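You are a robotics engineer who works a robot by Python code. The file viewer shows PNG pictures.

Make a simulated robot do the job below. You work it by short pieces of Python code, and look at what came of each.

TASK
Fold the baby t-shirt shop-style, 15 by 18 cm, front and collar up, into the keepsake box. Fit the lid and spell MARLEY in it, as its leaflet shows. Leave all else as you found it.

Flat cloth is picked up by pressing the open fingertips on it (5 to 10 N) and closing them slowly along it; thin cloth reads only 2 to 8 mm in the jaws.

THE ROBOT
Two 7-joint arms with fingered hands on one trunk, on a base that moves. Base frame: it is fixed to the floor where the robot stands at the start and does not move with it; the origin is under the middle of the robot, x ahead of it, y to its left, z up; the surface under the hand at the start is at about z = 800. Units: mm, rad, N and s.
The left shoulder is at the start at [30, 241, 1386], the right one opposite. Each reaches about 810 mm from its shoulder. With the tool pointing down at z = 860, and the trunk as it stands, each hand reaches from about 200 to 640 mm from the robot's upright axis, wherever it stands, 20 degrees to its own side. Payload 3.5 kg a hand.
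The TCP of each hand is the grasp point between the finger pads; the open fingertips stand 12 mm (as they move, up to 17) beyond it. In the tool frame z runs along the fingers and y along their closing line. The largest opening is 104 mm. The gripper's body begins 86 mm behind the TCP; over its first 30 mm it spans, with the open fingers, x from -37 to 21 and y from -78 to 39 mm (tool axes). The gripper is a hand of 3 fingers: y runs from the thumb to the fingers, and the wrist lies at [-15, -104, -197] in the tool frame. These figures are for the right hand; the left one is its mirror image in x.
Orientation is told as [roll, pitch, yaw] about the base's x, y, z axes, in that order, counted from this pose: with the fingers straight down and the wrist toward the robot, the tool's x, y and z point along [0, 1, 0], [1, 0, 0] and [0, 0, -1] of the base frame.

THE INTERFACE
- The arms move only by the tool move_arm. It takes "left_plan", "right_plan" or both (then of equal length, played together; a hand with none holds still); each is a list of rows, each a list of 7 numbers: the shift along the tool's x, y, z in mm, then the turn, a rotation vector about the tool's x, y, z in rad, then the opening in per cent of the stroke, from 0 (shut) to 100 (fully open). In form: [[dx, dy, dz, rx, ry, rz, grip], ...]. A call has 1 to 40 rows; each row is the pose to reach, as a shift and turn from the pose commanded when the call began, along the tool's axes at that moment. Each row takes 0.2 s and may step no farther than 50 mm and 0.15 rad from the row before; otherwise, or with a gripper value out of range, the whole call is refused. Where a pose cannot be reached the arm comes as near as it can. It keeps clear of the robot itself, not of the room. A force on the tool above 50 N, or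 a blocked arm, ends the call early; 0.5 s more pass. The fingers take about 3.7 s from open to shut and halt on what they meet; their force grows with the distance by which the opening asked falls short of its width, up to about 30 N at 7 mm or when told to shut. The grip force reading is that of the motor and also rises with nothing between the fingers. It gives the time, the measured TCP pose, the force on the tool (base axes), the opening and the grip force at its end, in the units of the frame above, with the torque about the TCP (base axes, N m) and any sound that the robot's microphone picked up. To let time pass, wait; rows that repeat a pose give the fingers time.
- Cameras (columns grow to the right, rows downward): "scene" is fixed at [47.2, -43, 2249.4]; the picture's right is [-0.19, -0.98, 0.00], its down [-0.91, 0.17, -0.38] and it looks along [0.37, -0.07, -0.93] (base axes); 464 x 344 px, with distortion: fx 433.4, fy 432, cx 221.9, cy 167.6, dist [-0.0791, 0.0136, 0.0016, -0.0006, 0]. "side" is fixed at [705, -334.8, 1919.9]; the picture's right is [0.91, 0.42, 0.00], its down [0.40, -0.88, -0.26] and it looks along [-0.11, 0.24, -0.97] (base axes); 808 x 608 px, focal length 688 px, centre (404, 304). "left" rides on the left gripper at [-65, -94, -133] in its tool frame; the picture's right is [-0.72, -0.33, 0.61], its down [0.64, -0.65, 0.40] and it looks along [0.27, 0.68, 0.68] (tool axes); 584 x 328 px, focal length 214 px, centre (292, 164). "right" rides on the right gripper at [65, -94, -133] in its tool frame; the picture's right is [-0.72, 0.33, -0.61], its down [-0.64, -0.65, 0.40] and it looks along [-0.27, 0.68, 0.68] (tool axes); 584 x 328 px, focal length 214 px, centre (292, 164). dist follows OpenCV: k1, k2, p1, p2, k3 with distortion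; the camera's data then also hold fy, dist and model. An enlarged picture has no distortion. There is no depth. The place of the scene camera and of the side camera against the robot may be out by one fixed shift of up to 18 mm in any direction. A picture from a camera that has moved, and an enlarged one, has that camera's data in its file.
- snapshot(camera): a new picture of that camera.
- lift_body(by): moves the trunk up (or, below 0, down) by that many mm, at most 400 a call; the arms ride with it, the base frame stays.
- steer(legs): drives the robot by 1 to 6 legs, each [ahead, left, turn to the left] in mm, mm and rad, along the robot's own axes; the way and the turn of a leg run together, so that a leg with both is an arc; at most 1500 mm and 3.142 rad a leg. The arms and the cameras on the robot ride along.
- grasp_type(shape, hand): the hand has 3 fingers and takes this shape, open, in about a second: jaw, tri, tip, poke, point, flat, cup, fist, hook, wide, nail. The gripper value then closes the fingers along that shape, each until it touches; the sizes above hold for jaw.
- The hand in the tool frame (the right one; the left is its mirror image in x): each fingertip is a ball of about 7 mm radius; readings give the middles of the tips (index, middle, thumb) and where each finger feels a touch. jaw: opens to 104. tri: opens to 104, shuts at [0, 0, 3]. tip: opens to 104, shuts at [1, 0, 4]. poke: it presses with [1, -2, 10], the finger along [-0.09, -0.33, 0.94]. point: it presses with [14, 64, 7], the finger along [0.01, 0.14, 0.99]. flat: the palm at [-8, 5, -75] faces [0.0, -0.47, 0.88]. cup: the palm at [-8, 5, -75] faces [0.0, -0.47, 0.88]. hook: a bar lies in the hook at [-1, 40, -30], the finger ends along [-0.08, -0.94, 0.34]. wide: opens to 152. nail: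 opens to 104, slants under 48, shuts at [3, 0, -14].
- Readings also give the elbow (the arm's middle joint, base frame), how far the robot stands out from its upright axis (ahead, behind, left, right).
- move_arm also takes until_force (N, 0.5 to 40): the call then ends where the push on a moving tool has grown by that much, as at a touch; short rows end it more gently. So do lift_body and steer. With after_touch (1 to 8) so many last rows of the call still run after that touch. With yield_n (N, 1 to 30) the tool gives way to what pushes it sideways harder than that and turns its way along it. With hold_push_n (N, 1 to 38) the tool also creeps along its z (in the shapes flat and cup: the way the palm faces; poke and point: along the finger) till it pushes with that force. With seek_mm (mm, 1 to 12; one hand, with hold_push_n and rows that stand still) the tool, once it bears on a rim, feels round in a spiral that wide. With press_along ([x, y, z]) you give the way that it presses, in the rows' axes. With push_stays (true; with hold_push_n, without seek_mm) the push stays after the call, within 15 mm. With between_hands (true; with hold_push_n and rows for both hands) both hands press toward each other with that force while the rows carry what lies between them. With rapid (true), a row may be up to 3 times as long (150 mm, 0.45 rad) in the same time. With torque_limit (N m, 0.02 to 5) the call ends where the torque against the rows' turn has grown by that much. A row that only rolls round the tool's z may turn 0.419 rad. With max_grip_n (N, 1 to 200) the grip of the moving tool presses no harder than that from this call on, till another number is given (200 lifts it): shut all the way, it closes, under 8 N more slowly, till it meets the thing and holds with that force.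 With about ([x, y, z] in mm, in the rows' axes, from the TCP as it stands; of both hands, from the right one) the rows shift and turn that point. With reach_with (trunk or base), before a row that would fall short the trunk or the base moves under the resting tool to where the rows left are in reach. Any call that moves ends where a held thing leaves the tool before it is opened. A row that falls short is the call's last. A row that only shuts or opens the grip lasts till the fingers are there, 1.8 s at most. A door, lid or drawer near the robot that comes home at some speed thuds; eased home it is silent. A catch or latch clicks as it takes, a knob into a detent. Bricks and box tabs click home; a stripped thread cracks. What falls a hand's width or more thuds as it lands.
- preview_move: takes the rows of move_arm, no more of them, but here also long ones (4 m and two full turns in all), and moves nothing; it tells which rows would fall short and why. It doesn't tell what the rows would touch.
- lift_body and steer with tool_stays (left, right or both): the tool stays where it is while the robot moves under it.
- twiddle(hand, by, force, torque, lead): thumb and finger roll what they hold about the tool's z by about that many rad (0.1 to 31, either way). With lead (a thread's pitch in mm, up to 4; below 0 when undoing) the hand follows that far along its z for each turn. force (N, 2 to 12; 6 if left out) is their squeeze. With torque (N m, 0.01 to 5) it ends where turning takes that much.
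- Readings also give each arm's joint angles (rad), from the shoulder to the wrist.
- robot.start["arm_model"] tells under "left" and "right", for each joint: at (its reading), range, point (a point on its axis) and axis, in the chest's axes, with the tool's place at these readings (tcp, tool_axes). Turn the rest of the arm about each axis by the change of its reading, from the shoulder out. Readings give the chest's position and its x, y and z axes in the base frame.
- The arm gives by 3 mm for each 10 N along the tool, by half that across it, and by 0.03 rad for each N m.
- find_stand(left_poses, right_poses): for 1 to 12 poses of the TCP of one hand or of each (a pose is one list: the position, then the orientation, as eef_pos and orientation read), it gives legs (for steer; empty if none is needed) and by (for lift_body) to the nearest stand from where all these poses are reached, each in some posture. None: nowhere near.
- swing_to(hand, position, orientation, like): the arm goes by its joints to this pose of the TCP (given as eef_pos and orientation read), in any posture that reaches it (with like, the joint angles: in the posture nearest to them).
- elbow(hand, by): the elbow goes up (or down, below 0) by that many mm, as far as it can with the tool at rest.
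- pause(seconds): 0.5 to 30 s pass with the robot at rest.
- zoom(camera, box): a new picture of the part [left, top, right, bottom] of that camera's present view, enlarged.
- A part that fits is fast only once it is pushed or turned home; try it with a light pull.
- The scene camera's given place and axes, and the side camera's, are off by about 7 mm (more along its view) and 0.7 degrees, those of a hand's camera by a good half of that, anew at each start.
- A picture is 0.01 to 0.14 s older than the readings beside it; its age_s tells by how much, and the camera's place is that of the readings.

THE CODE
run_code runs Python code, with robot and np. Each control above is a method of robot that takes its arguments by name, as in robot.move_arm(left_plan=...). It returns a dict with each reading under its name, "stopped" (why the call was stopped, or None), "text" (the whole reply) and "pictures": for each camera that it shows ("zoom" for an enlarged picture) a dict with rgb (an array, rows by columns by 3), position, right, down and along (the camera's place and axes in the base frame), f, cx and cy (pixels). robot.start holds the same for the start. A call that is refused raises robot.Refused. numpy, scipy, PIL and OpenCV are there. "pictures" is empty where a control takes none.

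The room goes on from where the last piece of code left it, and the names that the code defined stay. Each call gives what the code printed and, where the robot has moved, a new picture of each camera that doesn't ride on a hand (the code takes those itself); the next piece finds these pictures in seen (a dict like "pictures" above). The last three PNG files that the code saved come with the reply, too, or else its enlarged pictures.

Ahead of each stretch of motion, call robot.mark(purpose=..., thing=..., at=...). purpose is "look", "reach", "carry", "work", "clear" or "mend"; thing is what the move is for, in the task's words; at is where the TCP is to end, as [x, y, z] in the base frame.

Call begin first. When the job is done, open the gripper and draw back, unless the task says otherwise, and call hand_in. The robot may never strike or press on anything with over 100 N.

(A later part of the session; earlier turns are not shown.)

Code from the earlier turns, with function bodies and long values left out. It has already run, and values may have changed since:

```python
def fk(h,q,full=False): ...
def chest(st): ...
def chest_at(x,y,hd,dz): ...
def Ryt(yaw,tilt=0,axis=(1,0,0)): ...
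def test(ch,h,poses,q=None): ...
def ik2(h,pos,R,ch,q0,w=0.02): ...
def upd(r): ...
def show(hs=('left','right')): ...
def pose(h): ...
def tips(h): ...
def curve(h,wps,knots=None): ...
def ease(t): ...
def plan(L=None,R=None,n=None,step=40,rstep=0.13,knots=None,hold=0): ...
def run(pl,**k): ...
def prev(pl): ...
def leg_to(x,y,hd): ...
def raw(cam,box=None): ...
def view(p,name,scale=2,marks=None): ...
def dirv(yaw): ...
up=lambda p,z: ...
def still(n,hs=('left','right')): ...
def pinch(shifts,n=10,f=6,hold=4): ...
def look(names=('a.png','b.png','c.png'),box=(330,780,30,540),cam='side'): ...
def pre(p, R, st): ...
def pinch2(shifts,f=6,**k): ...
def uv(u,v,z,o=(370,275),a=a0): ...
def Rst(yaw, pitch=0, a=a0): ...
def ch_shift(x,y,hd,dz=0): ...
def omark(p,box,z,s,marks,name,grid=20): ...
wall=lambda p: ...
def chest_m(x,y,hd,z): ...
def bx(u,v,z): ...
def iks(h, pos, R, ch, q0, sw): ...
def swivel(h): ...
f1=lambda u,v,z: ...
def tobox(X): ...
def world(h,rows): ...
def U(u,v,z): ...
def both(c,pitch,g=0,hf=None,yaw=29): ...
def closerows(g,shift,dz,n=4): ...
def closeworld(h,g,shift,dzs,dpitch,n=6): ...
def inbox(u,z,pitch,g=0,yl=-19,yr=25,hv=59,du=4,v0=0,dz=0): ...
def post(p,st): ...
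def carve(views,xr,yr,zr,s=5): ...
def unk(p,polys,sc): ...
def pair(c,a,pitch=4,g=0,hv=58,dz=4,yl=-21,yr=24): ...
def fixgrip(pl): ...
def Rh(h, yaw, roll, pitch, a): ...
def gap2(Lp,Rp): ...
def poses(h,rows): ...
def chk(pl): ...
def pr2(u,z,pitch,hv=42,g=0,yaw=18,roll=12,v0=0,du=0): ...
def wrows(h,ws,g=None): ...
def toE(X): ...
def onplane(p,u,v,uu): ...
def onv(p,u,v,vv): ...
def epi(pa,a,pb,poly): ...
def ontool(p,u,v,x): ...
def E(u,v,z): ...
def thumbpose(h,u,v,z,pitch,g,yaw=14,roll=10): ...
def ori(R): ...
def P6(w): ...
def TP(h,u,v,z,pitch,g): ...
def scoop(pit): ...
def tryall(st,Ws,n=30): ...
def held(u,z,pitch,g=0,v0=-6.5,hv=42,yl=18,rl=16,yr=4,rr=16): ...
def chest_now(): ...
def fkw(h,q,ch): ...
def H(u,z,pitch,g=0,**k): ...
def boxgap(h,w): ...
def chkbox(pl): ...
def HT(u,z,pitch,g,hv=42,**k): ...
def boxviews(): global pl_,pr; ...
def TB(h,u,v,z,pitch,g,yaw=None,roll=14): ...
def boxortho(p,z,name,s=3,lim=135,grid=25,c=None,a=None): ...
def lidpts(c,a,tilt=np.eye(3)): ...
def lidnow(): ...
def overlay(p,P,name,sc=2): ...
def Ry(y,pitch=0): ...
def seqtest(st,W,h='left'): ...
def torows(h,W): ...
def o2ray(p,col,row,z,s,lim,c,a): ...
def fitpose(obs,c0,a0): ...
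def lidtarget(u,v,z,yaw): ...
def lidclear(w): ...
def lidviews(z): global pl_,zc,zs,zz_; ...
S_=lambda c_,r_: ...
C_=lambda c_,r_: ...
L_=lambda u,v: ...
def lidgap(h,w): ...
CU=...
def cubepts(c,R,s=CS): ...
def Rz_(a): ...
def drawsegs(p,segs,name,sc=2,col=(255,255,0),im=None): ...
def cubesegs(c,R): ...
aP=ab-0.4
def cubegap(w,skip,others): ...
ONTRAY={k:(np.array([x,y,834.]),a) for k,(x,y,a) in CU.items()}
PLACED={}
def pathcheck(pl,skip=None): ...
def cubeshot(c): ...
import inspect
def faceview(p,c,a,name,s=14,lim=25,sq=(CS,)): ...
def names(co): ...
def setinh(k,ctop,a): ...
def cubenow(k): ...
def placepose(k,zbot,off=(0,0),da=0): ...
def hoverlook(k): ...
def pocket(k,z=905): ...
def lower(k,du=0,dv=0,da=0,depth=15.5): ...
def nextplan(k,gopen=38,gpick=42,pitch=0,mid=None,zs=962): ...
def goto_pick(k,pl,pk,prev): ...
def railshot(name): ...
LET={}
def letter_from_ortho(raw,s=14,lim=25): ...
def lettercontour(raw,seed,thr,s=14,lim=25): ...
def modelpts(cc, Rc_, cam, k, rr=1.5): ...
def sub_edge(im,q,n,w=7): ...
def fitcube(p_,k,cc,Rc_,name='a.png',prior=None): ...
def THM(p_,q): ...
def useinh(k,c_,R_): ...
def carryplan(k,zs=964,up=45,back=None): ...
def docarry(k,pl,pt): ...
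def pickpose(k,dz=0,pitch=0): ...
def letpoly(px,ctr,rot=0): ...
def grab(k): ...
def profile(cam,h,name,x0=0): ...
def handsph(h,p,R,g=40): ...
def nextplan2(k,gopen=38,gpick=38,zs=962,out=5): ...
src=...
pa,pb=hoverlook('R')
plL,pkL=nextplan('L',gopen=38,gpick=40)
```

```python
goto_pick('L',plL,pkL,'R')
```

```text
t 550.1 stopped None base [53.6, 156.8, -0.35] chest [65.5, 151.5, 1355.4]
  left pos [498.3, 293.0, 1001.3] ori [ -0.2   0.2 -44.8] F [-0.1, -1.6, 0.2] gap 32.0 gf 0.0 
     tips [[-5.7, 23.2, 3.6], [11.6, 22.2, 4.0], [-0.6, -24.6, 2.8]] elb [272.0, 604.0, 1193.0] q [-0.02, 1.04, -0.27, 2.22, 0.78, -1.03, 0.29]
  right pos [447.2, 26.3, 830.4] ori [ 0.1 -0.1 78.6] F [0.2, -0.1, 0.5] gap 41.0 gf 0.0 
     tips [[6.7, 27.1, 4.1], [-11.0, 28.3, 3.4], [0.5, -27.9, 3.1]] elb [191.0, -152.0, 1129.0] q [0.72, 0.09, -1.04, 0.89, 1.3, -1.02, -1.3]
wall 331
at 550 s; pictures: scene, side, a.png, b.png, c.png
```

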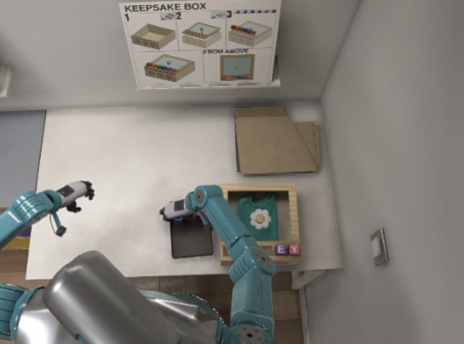

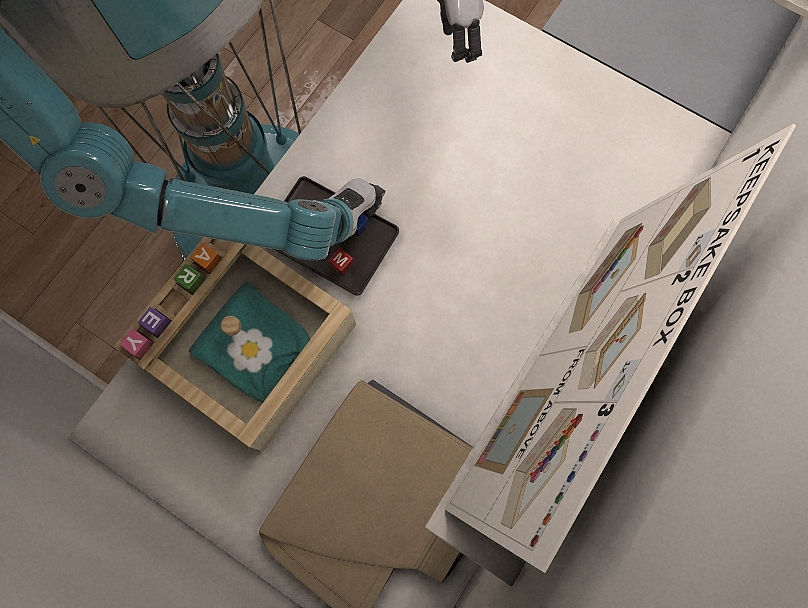

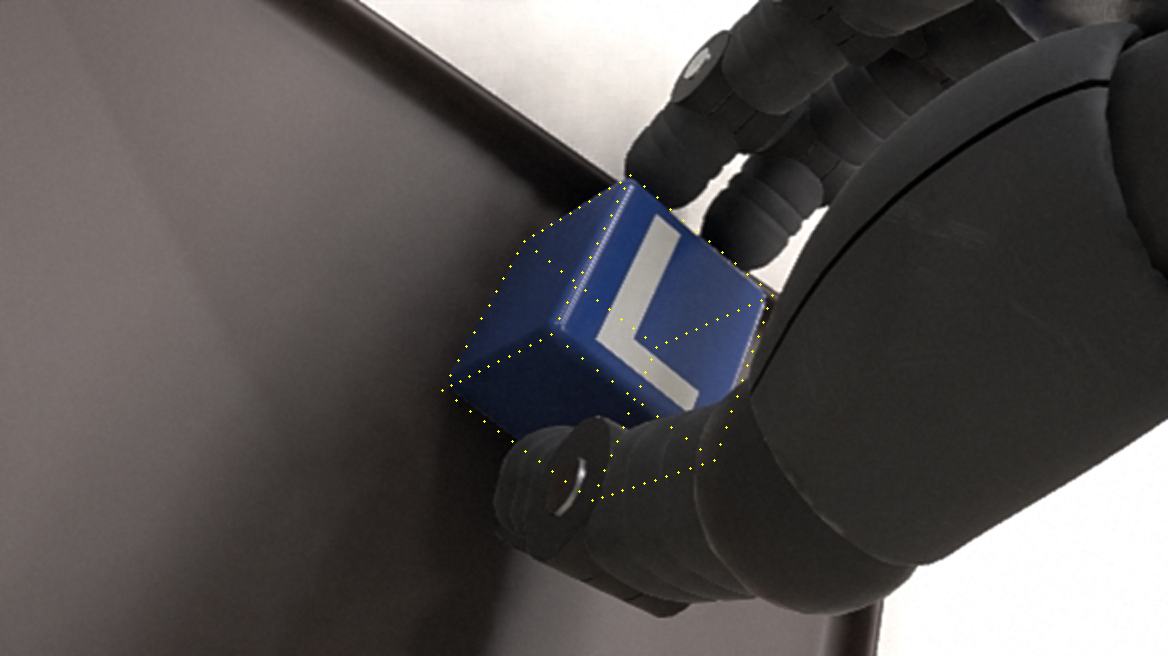

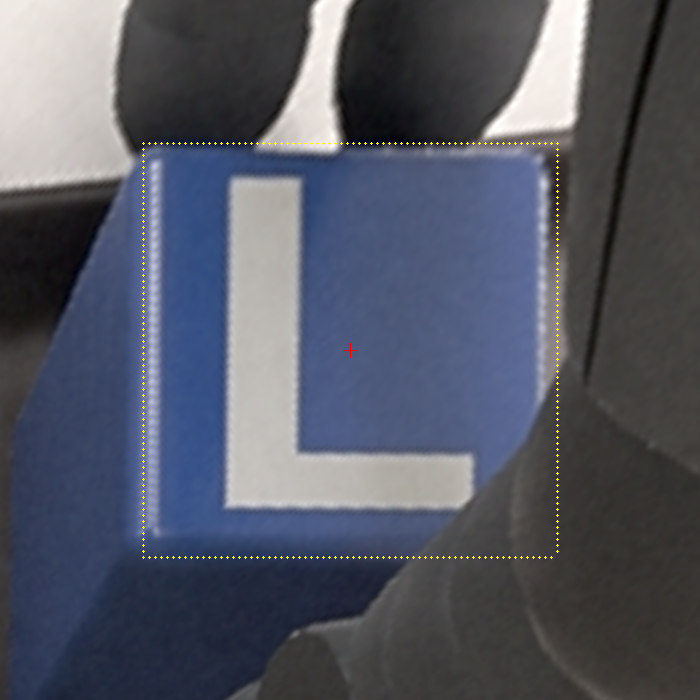

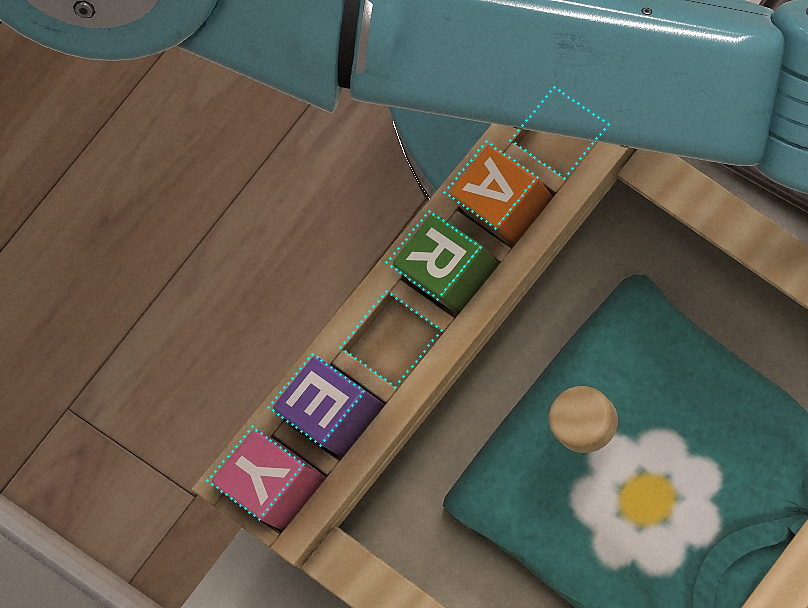

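```python
LET['L']=[letpoly([(230,177),(303,178),(299,452),(474,455),(473,510),(225,507)],(350.5,343.5),-0.8)]
src2=src.replace("im=im0/np.maximum(im0.sum(2,keepdims=True),20)*300","im=im0").replace("E_[:,1]>4","E_[:,1]>5")
exec(src2)
cL,RL_=grab('L')
pp=cubeshot(cL); faceview(pp,np.array([*CU['L'][:2],834.]),78.7,'b.png')
plc,ptc=carryplan('L',zs=970,up=45)
for w_ in poses('right',plc['right_plan']): print(w_[0].round(0),np.degrees(ori(w_[1])).round(0),round(w_[2]),lidgap('right',w_))
```

```text
t 551.5 stopped None base [53.6, 156.8, -0.35] chest [65.5, 151.5, 1355.4]
  left pos [498.3, 293.0, 1001.3] ori [ -0.2   0.2 -44.8] F [-0.1, -1.9, 0.4] gap 32.0 gf 0.0 
     tips [[-5.7, 23.2, 3.6], [11.6, 22.2, 4.0], [-0.6, -24.6, 2.8]] elb [272.0, 604.0, 1193.0] q [-0.02, 1.04, -0.27, 2.22, 0.78, -1.03, 0.29]
  right pos [447.0, 26.1, 829.9] ori [ 0.1  0.  78.6] F [0.3, 0.2, 0.6] gap 27.2 gf 12.1 
     tips [[5.8, 20.8, 3.2], [-10.6, 20.8, 3.1], [0.4, -20.2, 2.4]] elb [191.0, -152.0, 1129.0] q [0.72, 0.09, -1.05, 0.89, 1.3, -1.02, -1.3]
[[5.8, 15.8, 3.0], [-11.1, 15.2, 3.1], [0.2, -13.8, 2.7]]
cube top [448.7  26.7 835.5] yaw,pitch,roll [79.2  1.8  0.8] n 65 med res 0.25
in hand [-1.2  0.2 -5.6] rel -0.6
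n 20 cubes {'M': np.float64(24.9), 'E': np.float64(10.4), 'Y': np.float64(49.6), 'A': np.float64(35.5), 'R': np.float64(13.0)} box 19
every row is in reach
carried gaps (box,cubes) [(119, 38), (119, 38), (119, 40), (118, 51), (115, 70), (109, 89), (102, 97), (87, 102), (66, 108), (48, 105), (42, 74), (42, 48), (42, 25), (41, 20), (40, 19), (39, 17), (37, 16), (33, 11), (18, 3), (6, 4)]
place sw 15 [ -72. -101. 1061.] wall 341 253 0.0 [-0.3  0.1  0.2  2.2  0.4 -1.3 -0.3]
place sw 30 [ -98. -157. 1079.] wall 282 253 0.0 [-0.3  0.3  0.1  2.2  0.4 -1.2 -0. ]
place sw 45 [-111. -213. 1106.] wall 225 253 0.0 [-0.3  0.6 -0.   2.2  0.4 -1.1  0.2]
place sw 60 [-109. -266. 1142.] wall 172 253 0.0 [-0.3  0.8 -0.2  2.2  0.4 -1.   0.5]
place sw 75 [ -94. -312. 1183.] wall 129 253 0.0 [-0.2  1.  -0.4  2.2  0.3 -0.9  0.7]
[447.  26. 840.] [ 0.  0. 79.] 0 62
[447.  26. 854.] [ 0.  0. 79.] 0 73
[447.  26. 871.] [ 0.  0. 79.] 0 88
[446.  25. 893.] [ 0.  0. 75.] 0 96
[444.  22. 920.] [ 0.  0. 69.] 0 100
[440.  16. 943.] [ 0.  0. 63.] 0 104
[435.   8. 953.] [ 0.  0. 57.] 0 102
[424.  -8. 959.] [ 0.  0. 50.] 0 92
[408. -31. 965.] [ 0.  0. 43.] 0 77
[390. -58. 969.] [ 0.  0. 35.] 0 63
[372. -85. 972.] [ 0.  0. 28.] 0 57
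[ 355. -111.  972.] [ 0. -0. 21.] 0 55
[ 336. -139.  972.] [ 0. -0. 14.] 0 55
[ 316. -168.  971.] [ 0. -0.  7.] 0 54
[ 299. -193.  970.] [ 0. -0.  1.] 0 53
[ 287. -211.  968.] [ 0. -0. -4.] 0 52
[ 279. -222.  967.] [ 0. -0. -9.] 0 50
[ 276. -227.  962.] [  0.   0. -11.] 0 46
[ 274. -230.  948.] [  0.   0. -11.] 0 31
[ 273. -231.  935.] [  0.   0. -11.] 0 19
at 552 s; pictures: scene, side, a.png, b.png
```

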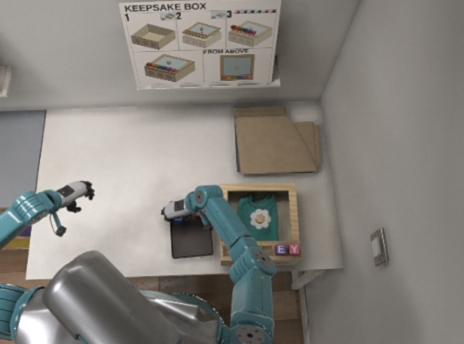

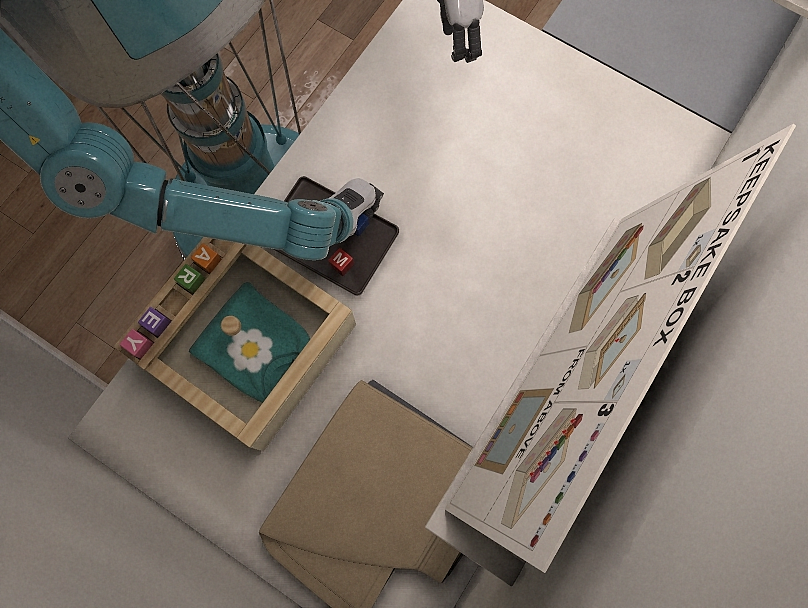

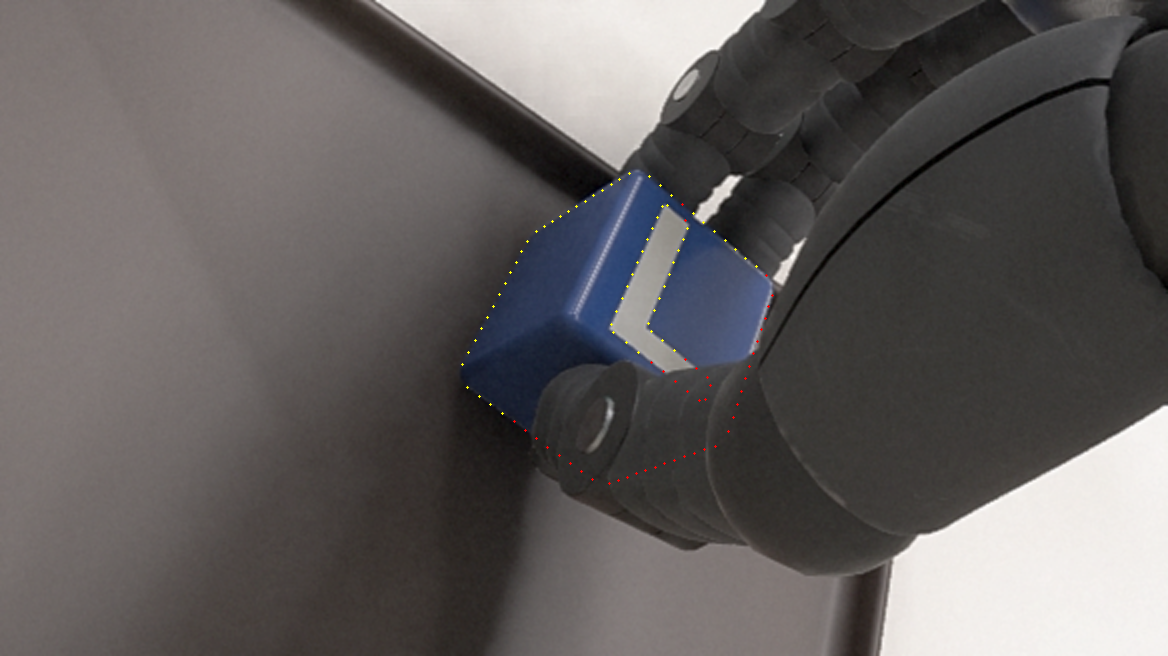

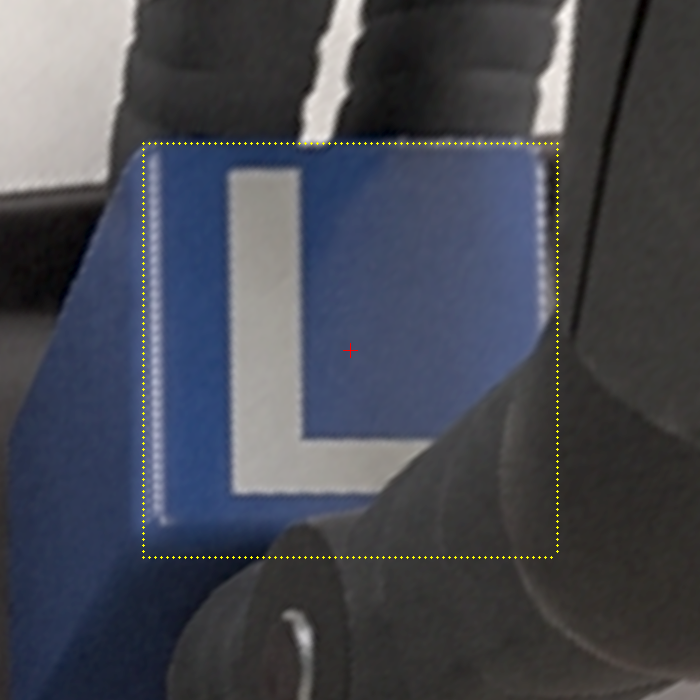

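```python
cL,RL_,pa,pb=docarry('L',plc,ptc); print(pocket('L',940))
```

```text
t 556.1 stopped None base [53.6, 156.8, -0.35] chest [65.6, 151.5, 1354.7]
  left pos [498.3, 293.0, 1001.4] ori [ -0.2   0.2 -44.8] F [-0.1, -1.6, 0.4] gap 32.0 gf 0.1 
     tips [[-5.7, 23.2, 3.6], [11.6, 22.2, 4.0], [-0.6, -24.6, 2.8]] elb [272.0, 604.0, 1193.0] q [-0.02, 1.04, -0.27, 2.22, 0.78, -1.03, 0.29]
  right pos [272.9, -230.8, 933.9] ori [  0.3  -0.2 -10.7] F [-0.4, -0.4, 0.1] gap 27.0 gf 12.0 
     tips [[5.8, 20.8, 3.2], [-11.2, 21.3, 2.8], [1.0, -19.9, 3.3]] elb [-92.0, -317.0, 1188.0] q [-0.16, 1.04, -0.43, 2.21, 0.33, -0.92, 0.77]
wall 125
cube top [ 273.3 -231.3  939.6] yaw,pitch,roll [-10.7   1.    1.3] n 64 med res 0.15
model [ 272.9 -232.1  939.5]
[ 273.2 -232.5  940. ]
at 556 s; pictures: scene, side, a.png, c.png, b.png
```

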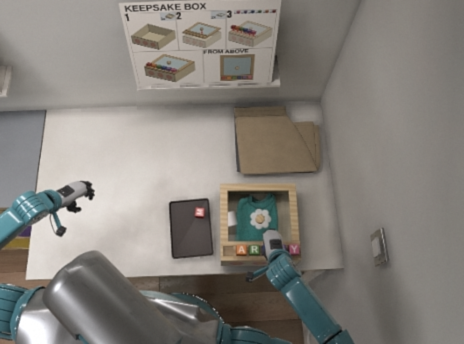

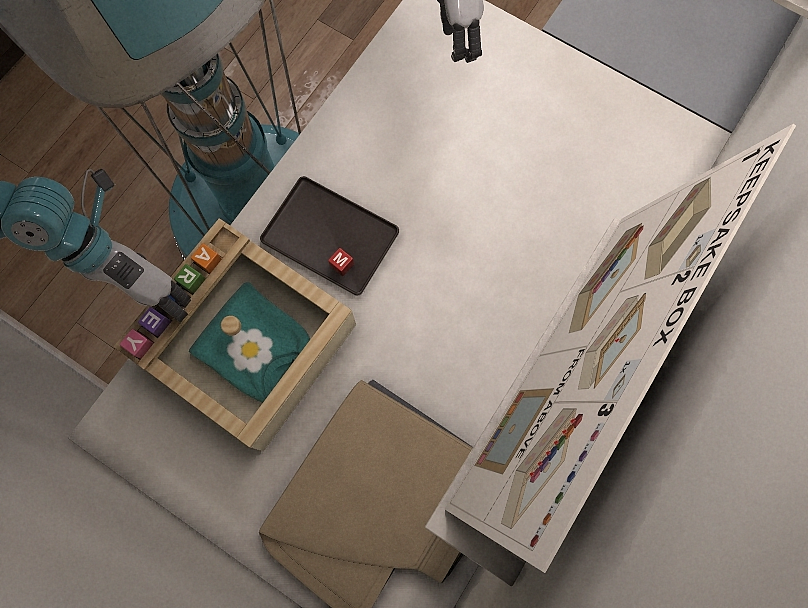

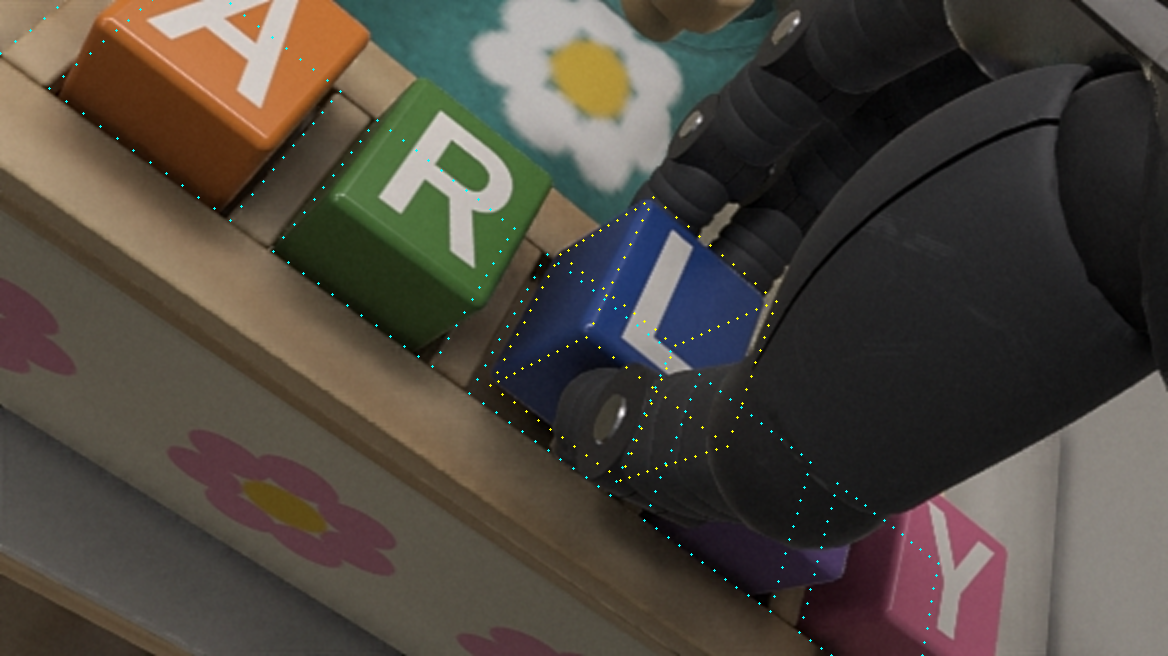

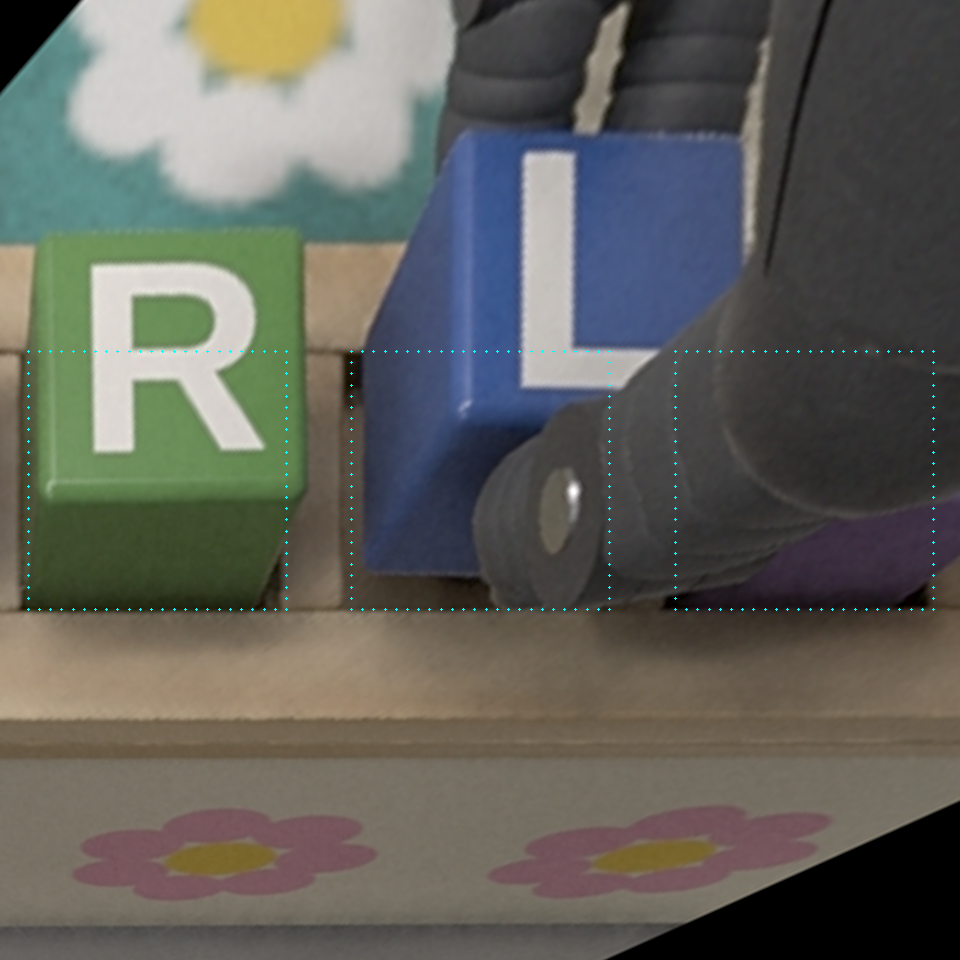

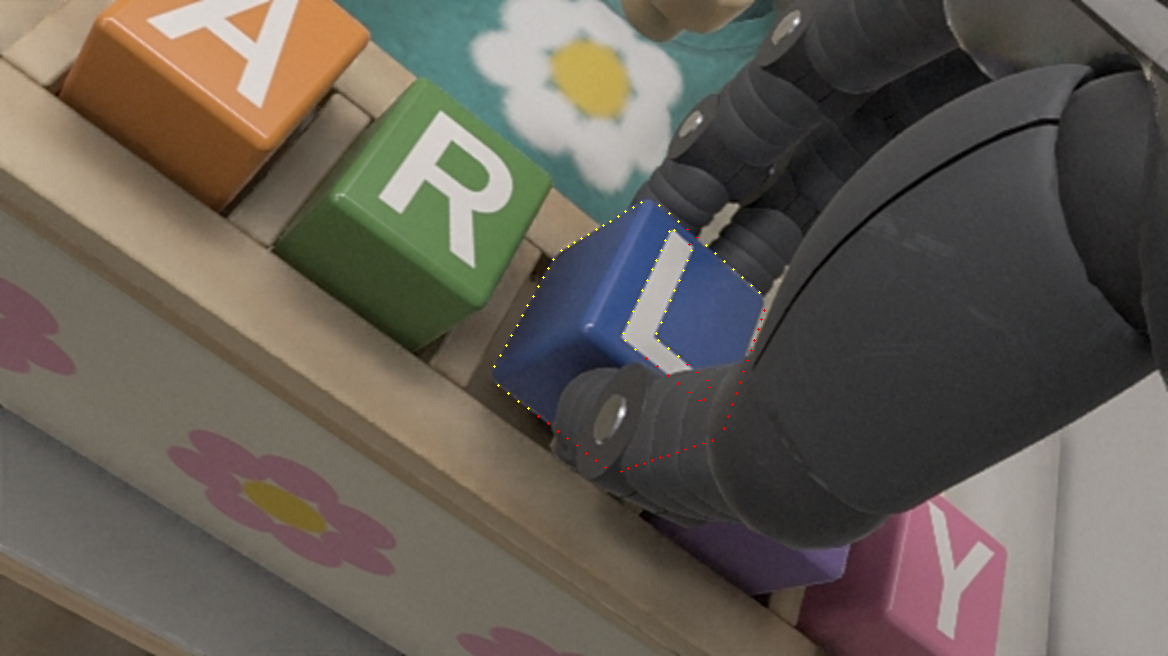

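```python
useinh('L',cL,RL_)
r=lower('L',du=-0.5,dv=1.0,depth=14.8 if False else 15)
pa,pb=hoverlook('L')
```

```text
in hand [ 0.1  0.1 -5.7] rel 0.0
corr [-0.1 -0.8  1. ]
t 558.2 stopped None base [53.6, 156.8, -0.35] chest [65.4, 151.6, 1354.7]
  left pos [498.2, 293.2, 1001.3] ori [ -0.2   0.2 -44.8] F [0.0, -1.7, 0.3] gap 32.0 gf 0.0 
     tips [[-5.7, 23.2, 3.6], [11.6, 22.2, 4.0], [-0.6, -24.6, 2.8]] elb [272.0, 604.0, 1193.0] q [-0.02, 1.04, -0.27, 2.22, 0.78, -1.03, 0.29]
  right pos [273.3, -231.9, 921.4] ori [  0.3  -0.3 -10.7] F [-0.3, -0.3, 3.0] gap 27.0 gf 11.8 
     tips [[6.1, 20.4, 3.0], [-11.2, 19.2, 3.1], [1.0, -19.9, 3.3]] elb [-92.0, -313.0, 1182.0] q [-0.16, 1.01, -0.44, 2.17, 0.31, -0.89, 0.76]
[]
cube bottom z 897.5
at 558 s; pictures: scene, side, a.png, b.png, c.png
```

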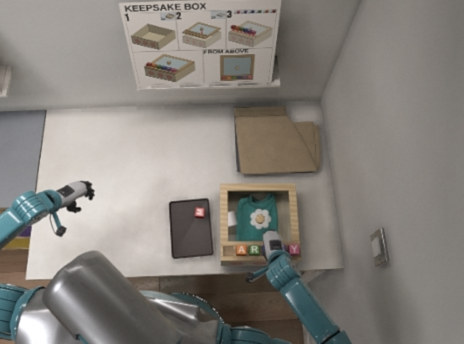

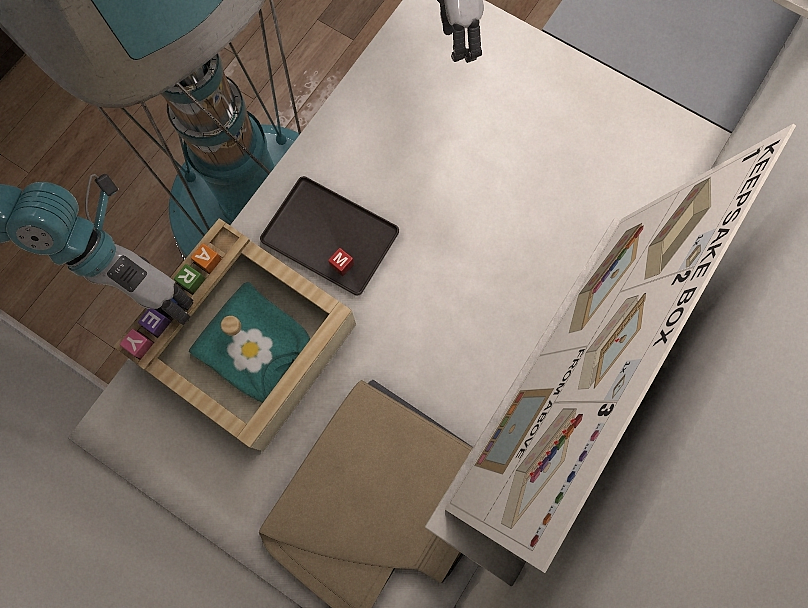

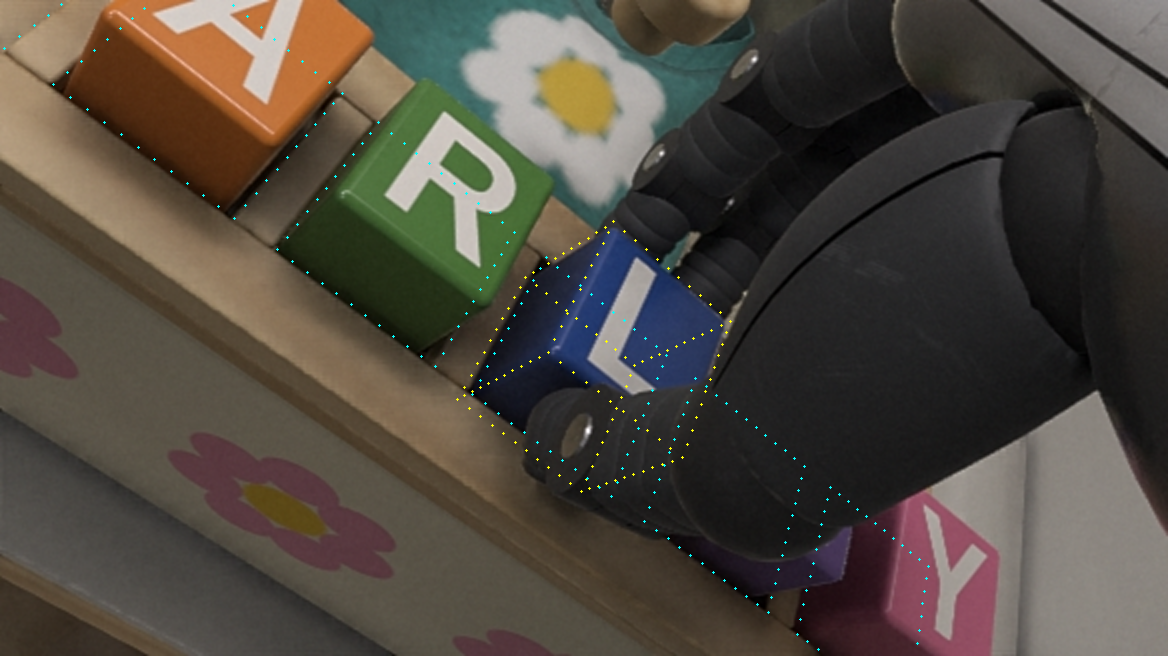

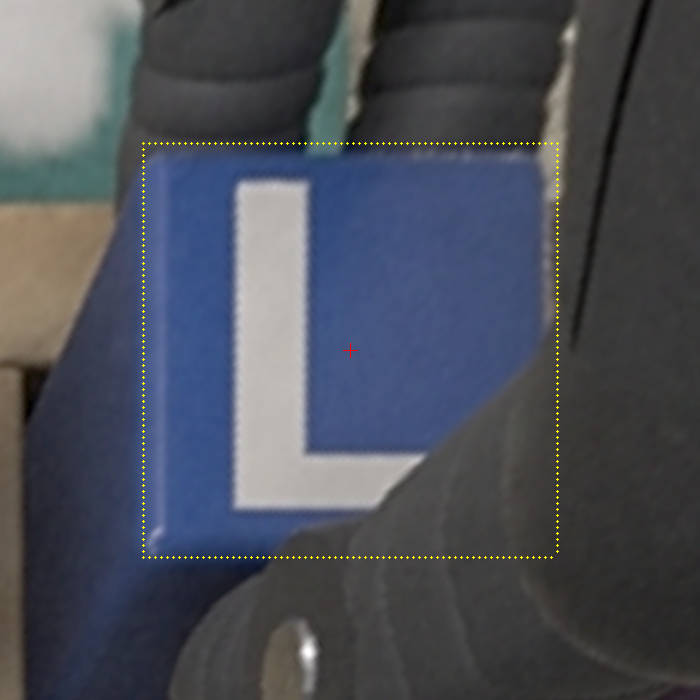

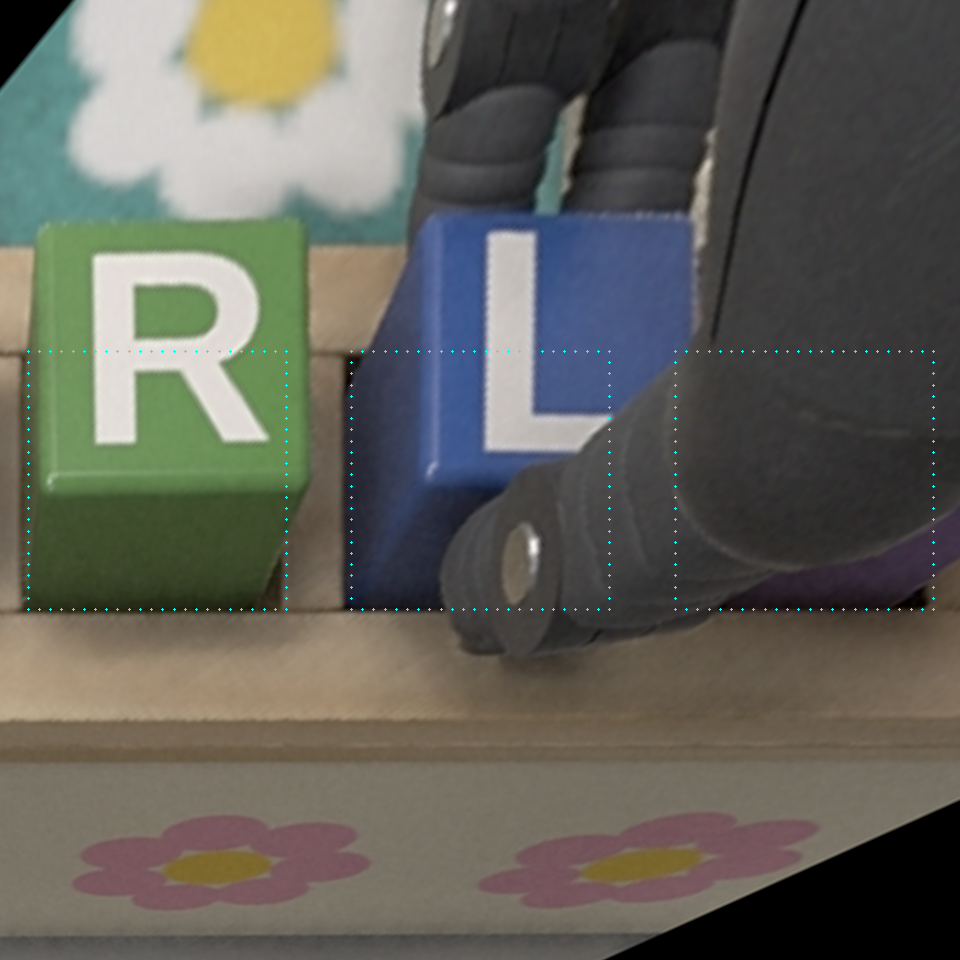

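```python
PLACED['L']=(pocket('L',926.5),aP)
plM,pkM=nextplan2('M',gopen=38,gpick=39,out=2)
ok=pathcheck(plM,None)
for w_ in poses('right',plM['right_plan']): print(w_[0].round(0),np.degrees(ori(w_[1])).round(0),round(w_[2]),lidgap('right',w_),{k:int(v) for k,v in cubegap(w_,None,{**ONTRAY,**PLACED}).items()})
```

```text
n 22 cubes {'M': np.float64(6.0), 'E': np.float64(12.5), 'Y': np.float64(49.9), 'A': np.float64(29.4), 'R': np.float64(15.9), 'L': np.float64(5.3)} box 5
every row is in reach
[ 273. -232.  921.] [  0.  -0. -11.] 38 5 {'M': 227, 'E': 12, 'Y': 49, 'A': 53, 'R': 15, 'L': 5}
[ 273. -232.  933.] [  0.  -0. -11.] 38 17 {'M': 232, 'E': 12, 'Y': 50, 'A': 54, 'R': 16, 'L': 5}
[ 273. -232.  945.] [  0.  -0. -11.] 38 29 {'M': 238, 'E': 18, 'Y': 51, 'A': 55, 'R': 20, 'L': 12}
[ 275. -230.  953.] [ 0. -0. -7.] 38 36 {'M': 238, 'E': 26, 'Y': 58, 'A': 54, 'R': 24, 'L': 19}
[ 281. -224.  959.] [ 0. -0. -2.] 38 43 {'M': 232, 'E': 38, 'Y': 70, 'A': 50, 'R': 28, 'L': 24}
[ 290. -215.  962.] [0. 0. 3.] 38 45 {'M': 221, 'E': 45, 'Y': 79, 'A': 45, 'R': 28, 'L': 26}
[ 300. -205.  962.] [0. 0. 9.] 38 45 {'M': 208, 'E': 52, 'Y': 88, 'A': 41, 'R': 26, 'L': 27}
[ 314. -191.  962.] [ 0.  0. 15.] 38 45 {'M': 191, 'E': 63, 'Y': 100, 'A': 37, 'R': 26, 'L': 32}
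[ 331. -174.  962.] [ 0.  0. 22.] 38 45 {'M': 173, 'E': 78, 'Y': 115, 'A': 29, 'R': 27, 'L': 44}
[ 350. -155.  961.] [ 0.  0. 29.] 38 45 {'M': 154, 'E': 97, 'Y': 133, 'A': 34, 'R': 37, 'L': 63}
[ 370. -135.  960.] [ 0.  0. 36.] 39 44 {'M': 137, 'E': 119, 'Y': 156, 'A': 47, 'R': 58, 'L': 85}
[ 391. -114.  959.] [ 0.  0. 44.] 39 43 {'M': 123, 'E': 144, 'Y': 181, 'A': 65, 'R': 81, 'L': 110}
[410. -95. 958.] [ 0.  0. 51.] 39 44 {'M': 114, 'E': 169, 'Y': 205, 'A': 85, 'R': 106, 'L': 135}
[426. -78. 956.] [ 0.  0. 58.] 39 43 {'M': 111, 'E': 192, 'Y': 224, 'A': 106, 'R': 129, 'L': 159}
[439. -64. 955.] [ 0.  0. 65.] 39 45 {'M': 109, 'E': 200, 'Y': 228, 'A': 124, 'R': 148, 'L': 174}
[450. -52. 942.] [ 0.  0. 71.] 39 43 {'M': 96, 'E': 197, 'Y': 227, 'A': 137, 'R': 150, 'L': 170}
[455. -45. 913.] [ 0.  0. 75.] 39 31 {'M': 69, 'E': 183, 'Y': 214, 'A': 116, 'R': 131, 'L': 154}
[455. -46. 891.] [ 0.  0. 75.] 39 26 {'M': 47, 'E': 170, 'Y': 203, 'A': 97, 'R': 113, 'L': 139}
[455. -47. 871.] [ 0.  0. 75.] 39 21 {'M': 28, 'E': 159, 'Y': 194, 'A': 80, 'R': 99, 'L': 126}
[455. -47. 853.] [ 0.  0. 75.] 39 17 {'M': 13, 'E': 152, 'Y': 188, 'A': 68, 'R': 88, 'L': 118}
[455. -47. 840.] [ 0.  0. 75.] 39 17 {'M': 6, 'E': 148, 'Y': 185, 'A': 59, 'R': 82, 'L': 113}
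[455. -47. 830.] [ 0.  0. 75.] 39 17 {'M': 5, 'E': 145, 'Y': 183, 'A': 54, 'R': 78, 'L': 109}
at 558 s; pictures: scene, side
```

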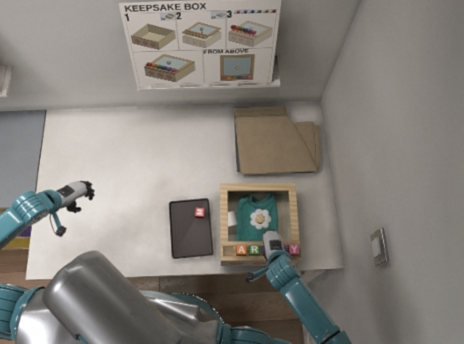

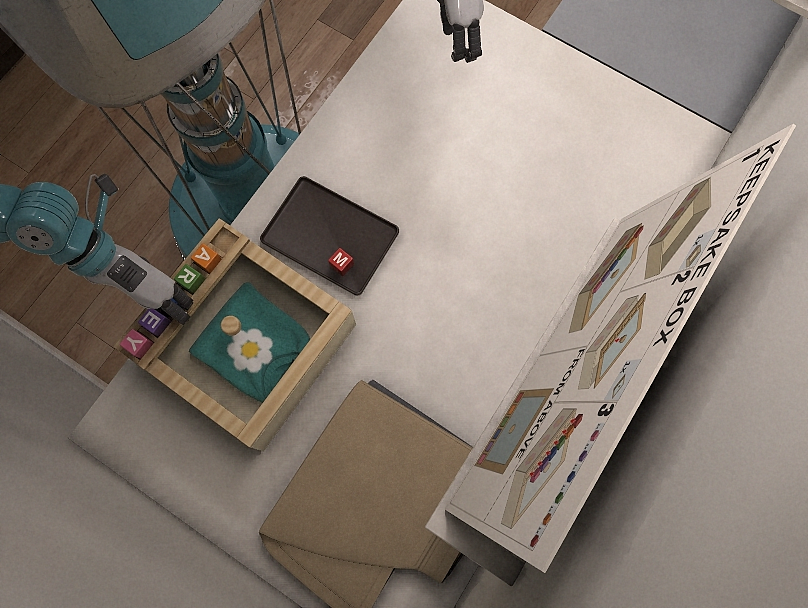

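```python
goto_pick('M',plM,pkM,'L')
```

```text
t 563.8 stopped None base [53.6, 156.8, -0.35] chest [65.6, 151.5, 1354.7]
  left pos [498.3, 293.1, 1001.3] ori [ -0.2   0.2 -44.8] F [0.0, -2.1, 0.7] gap 32.0 gf 0.1 
     tips [[-5.7, 23.2, 3.6], [11.6, 22.2, 4.0], [-0.6, -24.6, 2.8]] elb [272.0, 604.0, 1193.0] q [-0.02, 1.04, -0.27, 2.22, 0.78, -1.03, 0.29]
  right pos [453.5, -46.2, 828.4] ori [ 0.4  0.1 75.6] F [-0.1, -1.2, 0.8] gap 41.0 gf 0.0 
     tips [[6.2, 27.1, 3.9], [-11.6, 26.7, 3.7], [0.1, -27.9, 3.3]] elb [188.0, -180.0, 1137.0] q [0.76, 0.18, -1.0, 0.82, 1.4, -1.05, -1.42]
wall 303
at 564 s; pictures: scene, side, a.png, b.png, c.png
```

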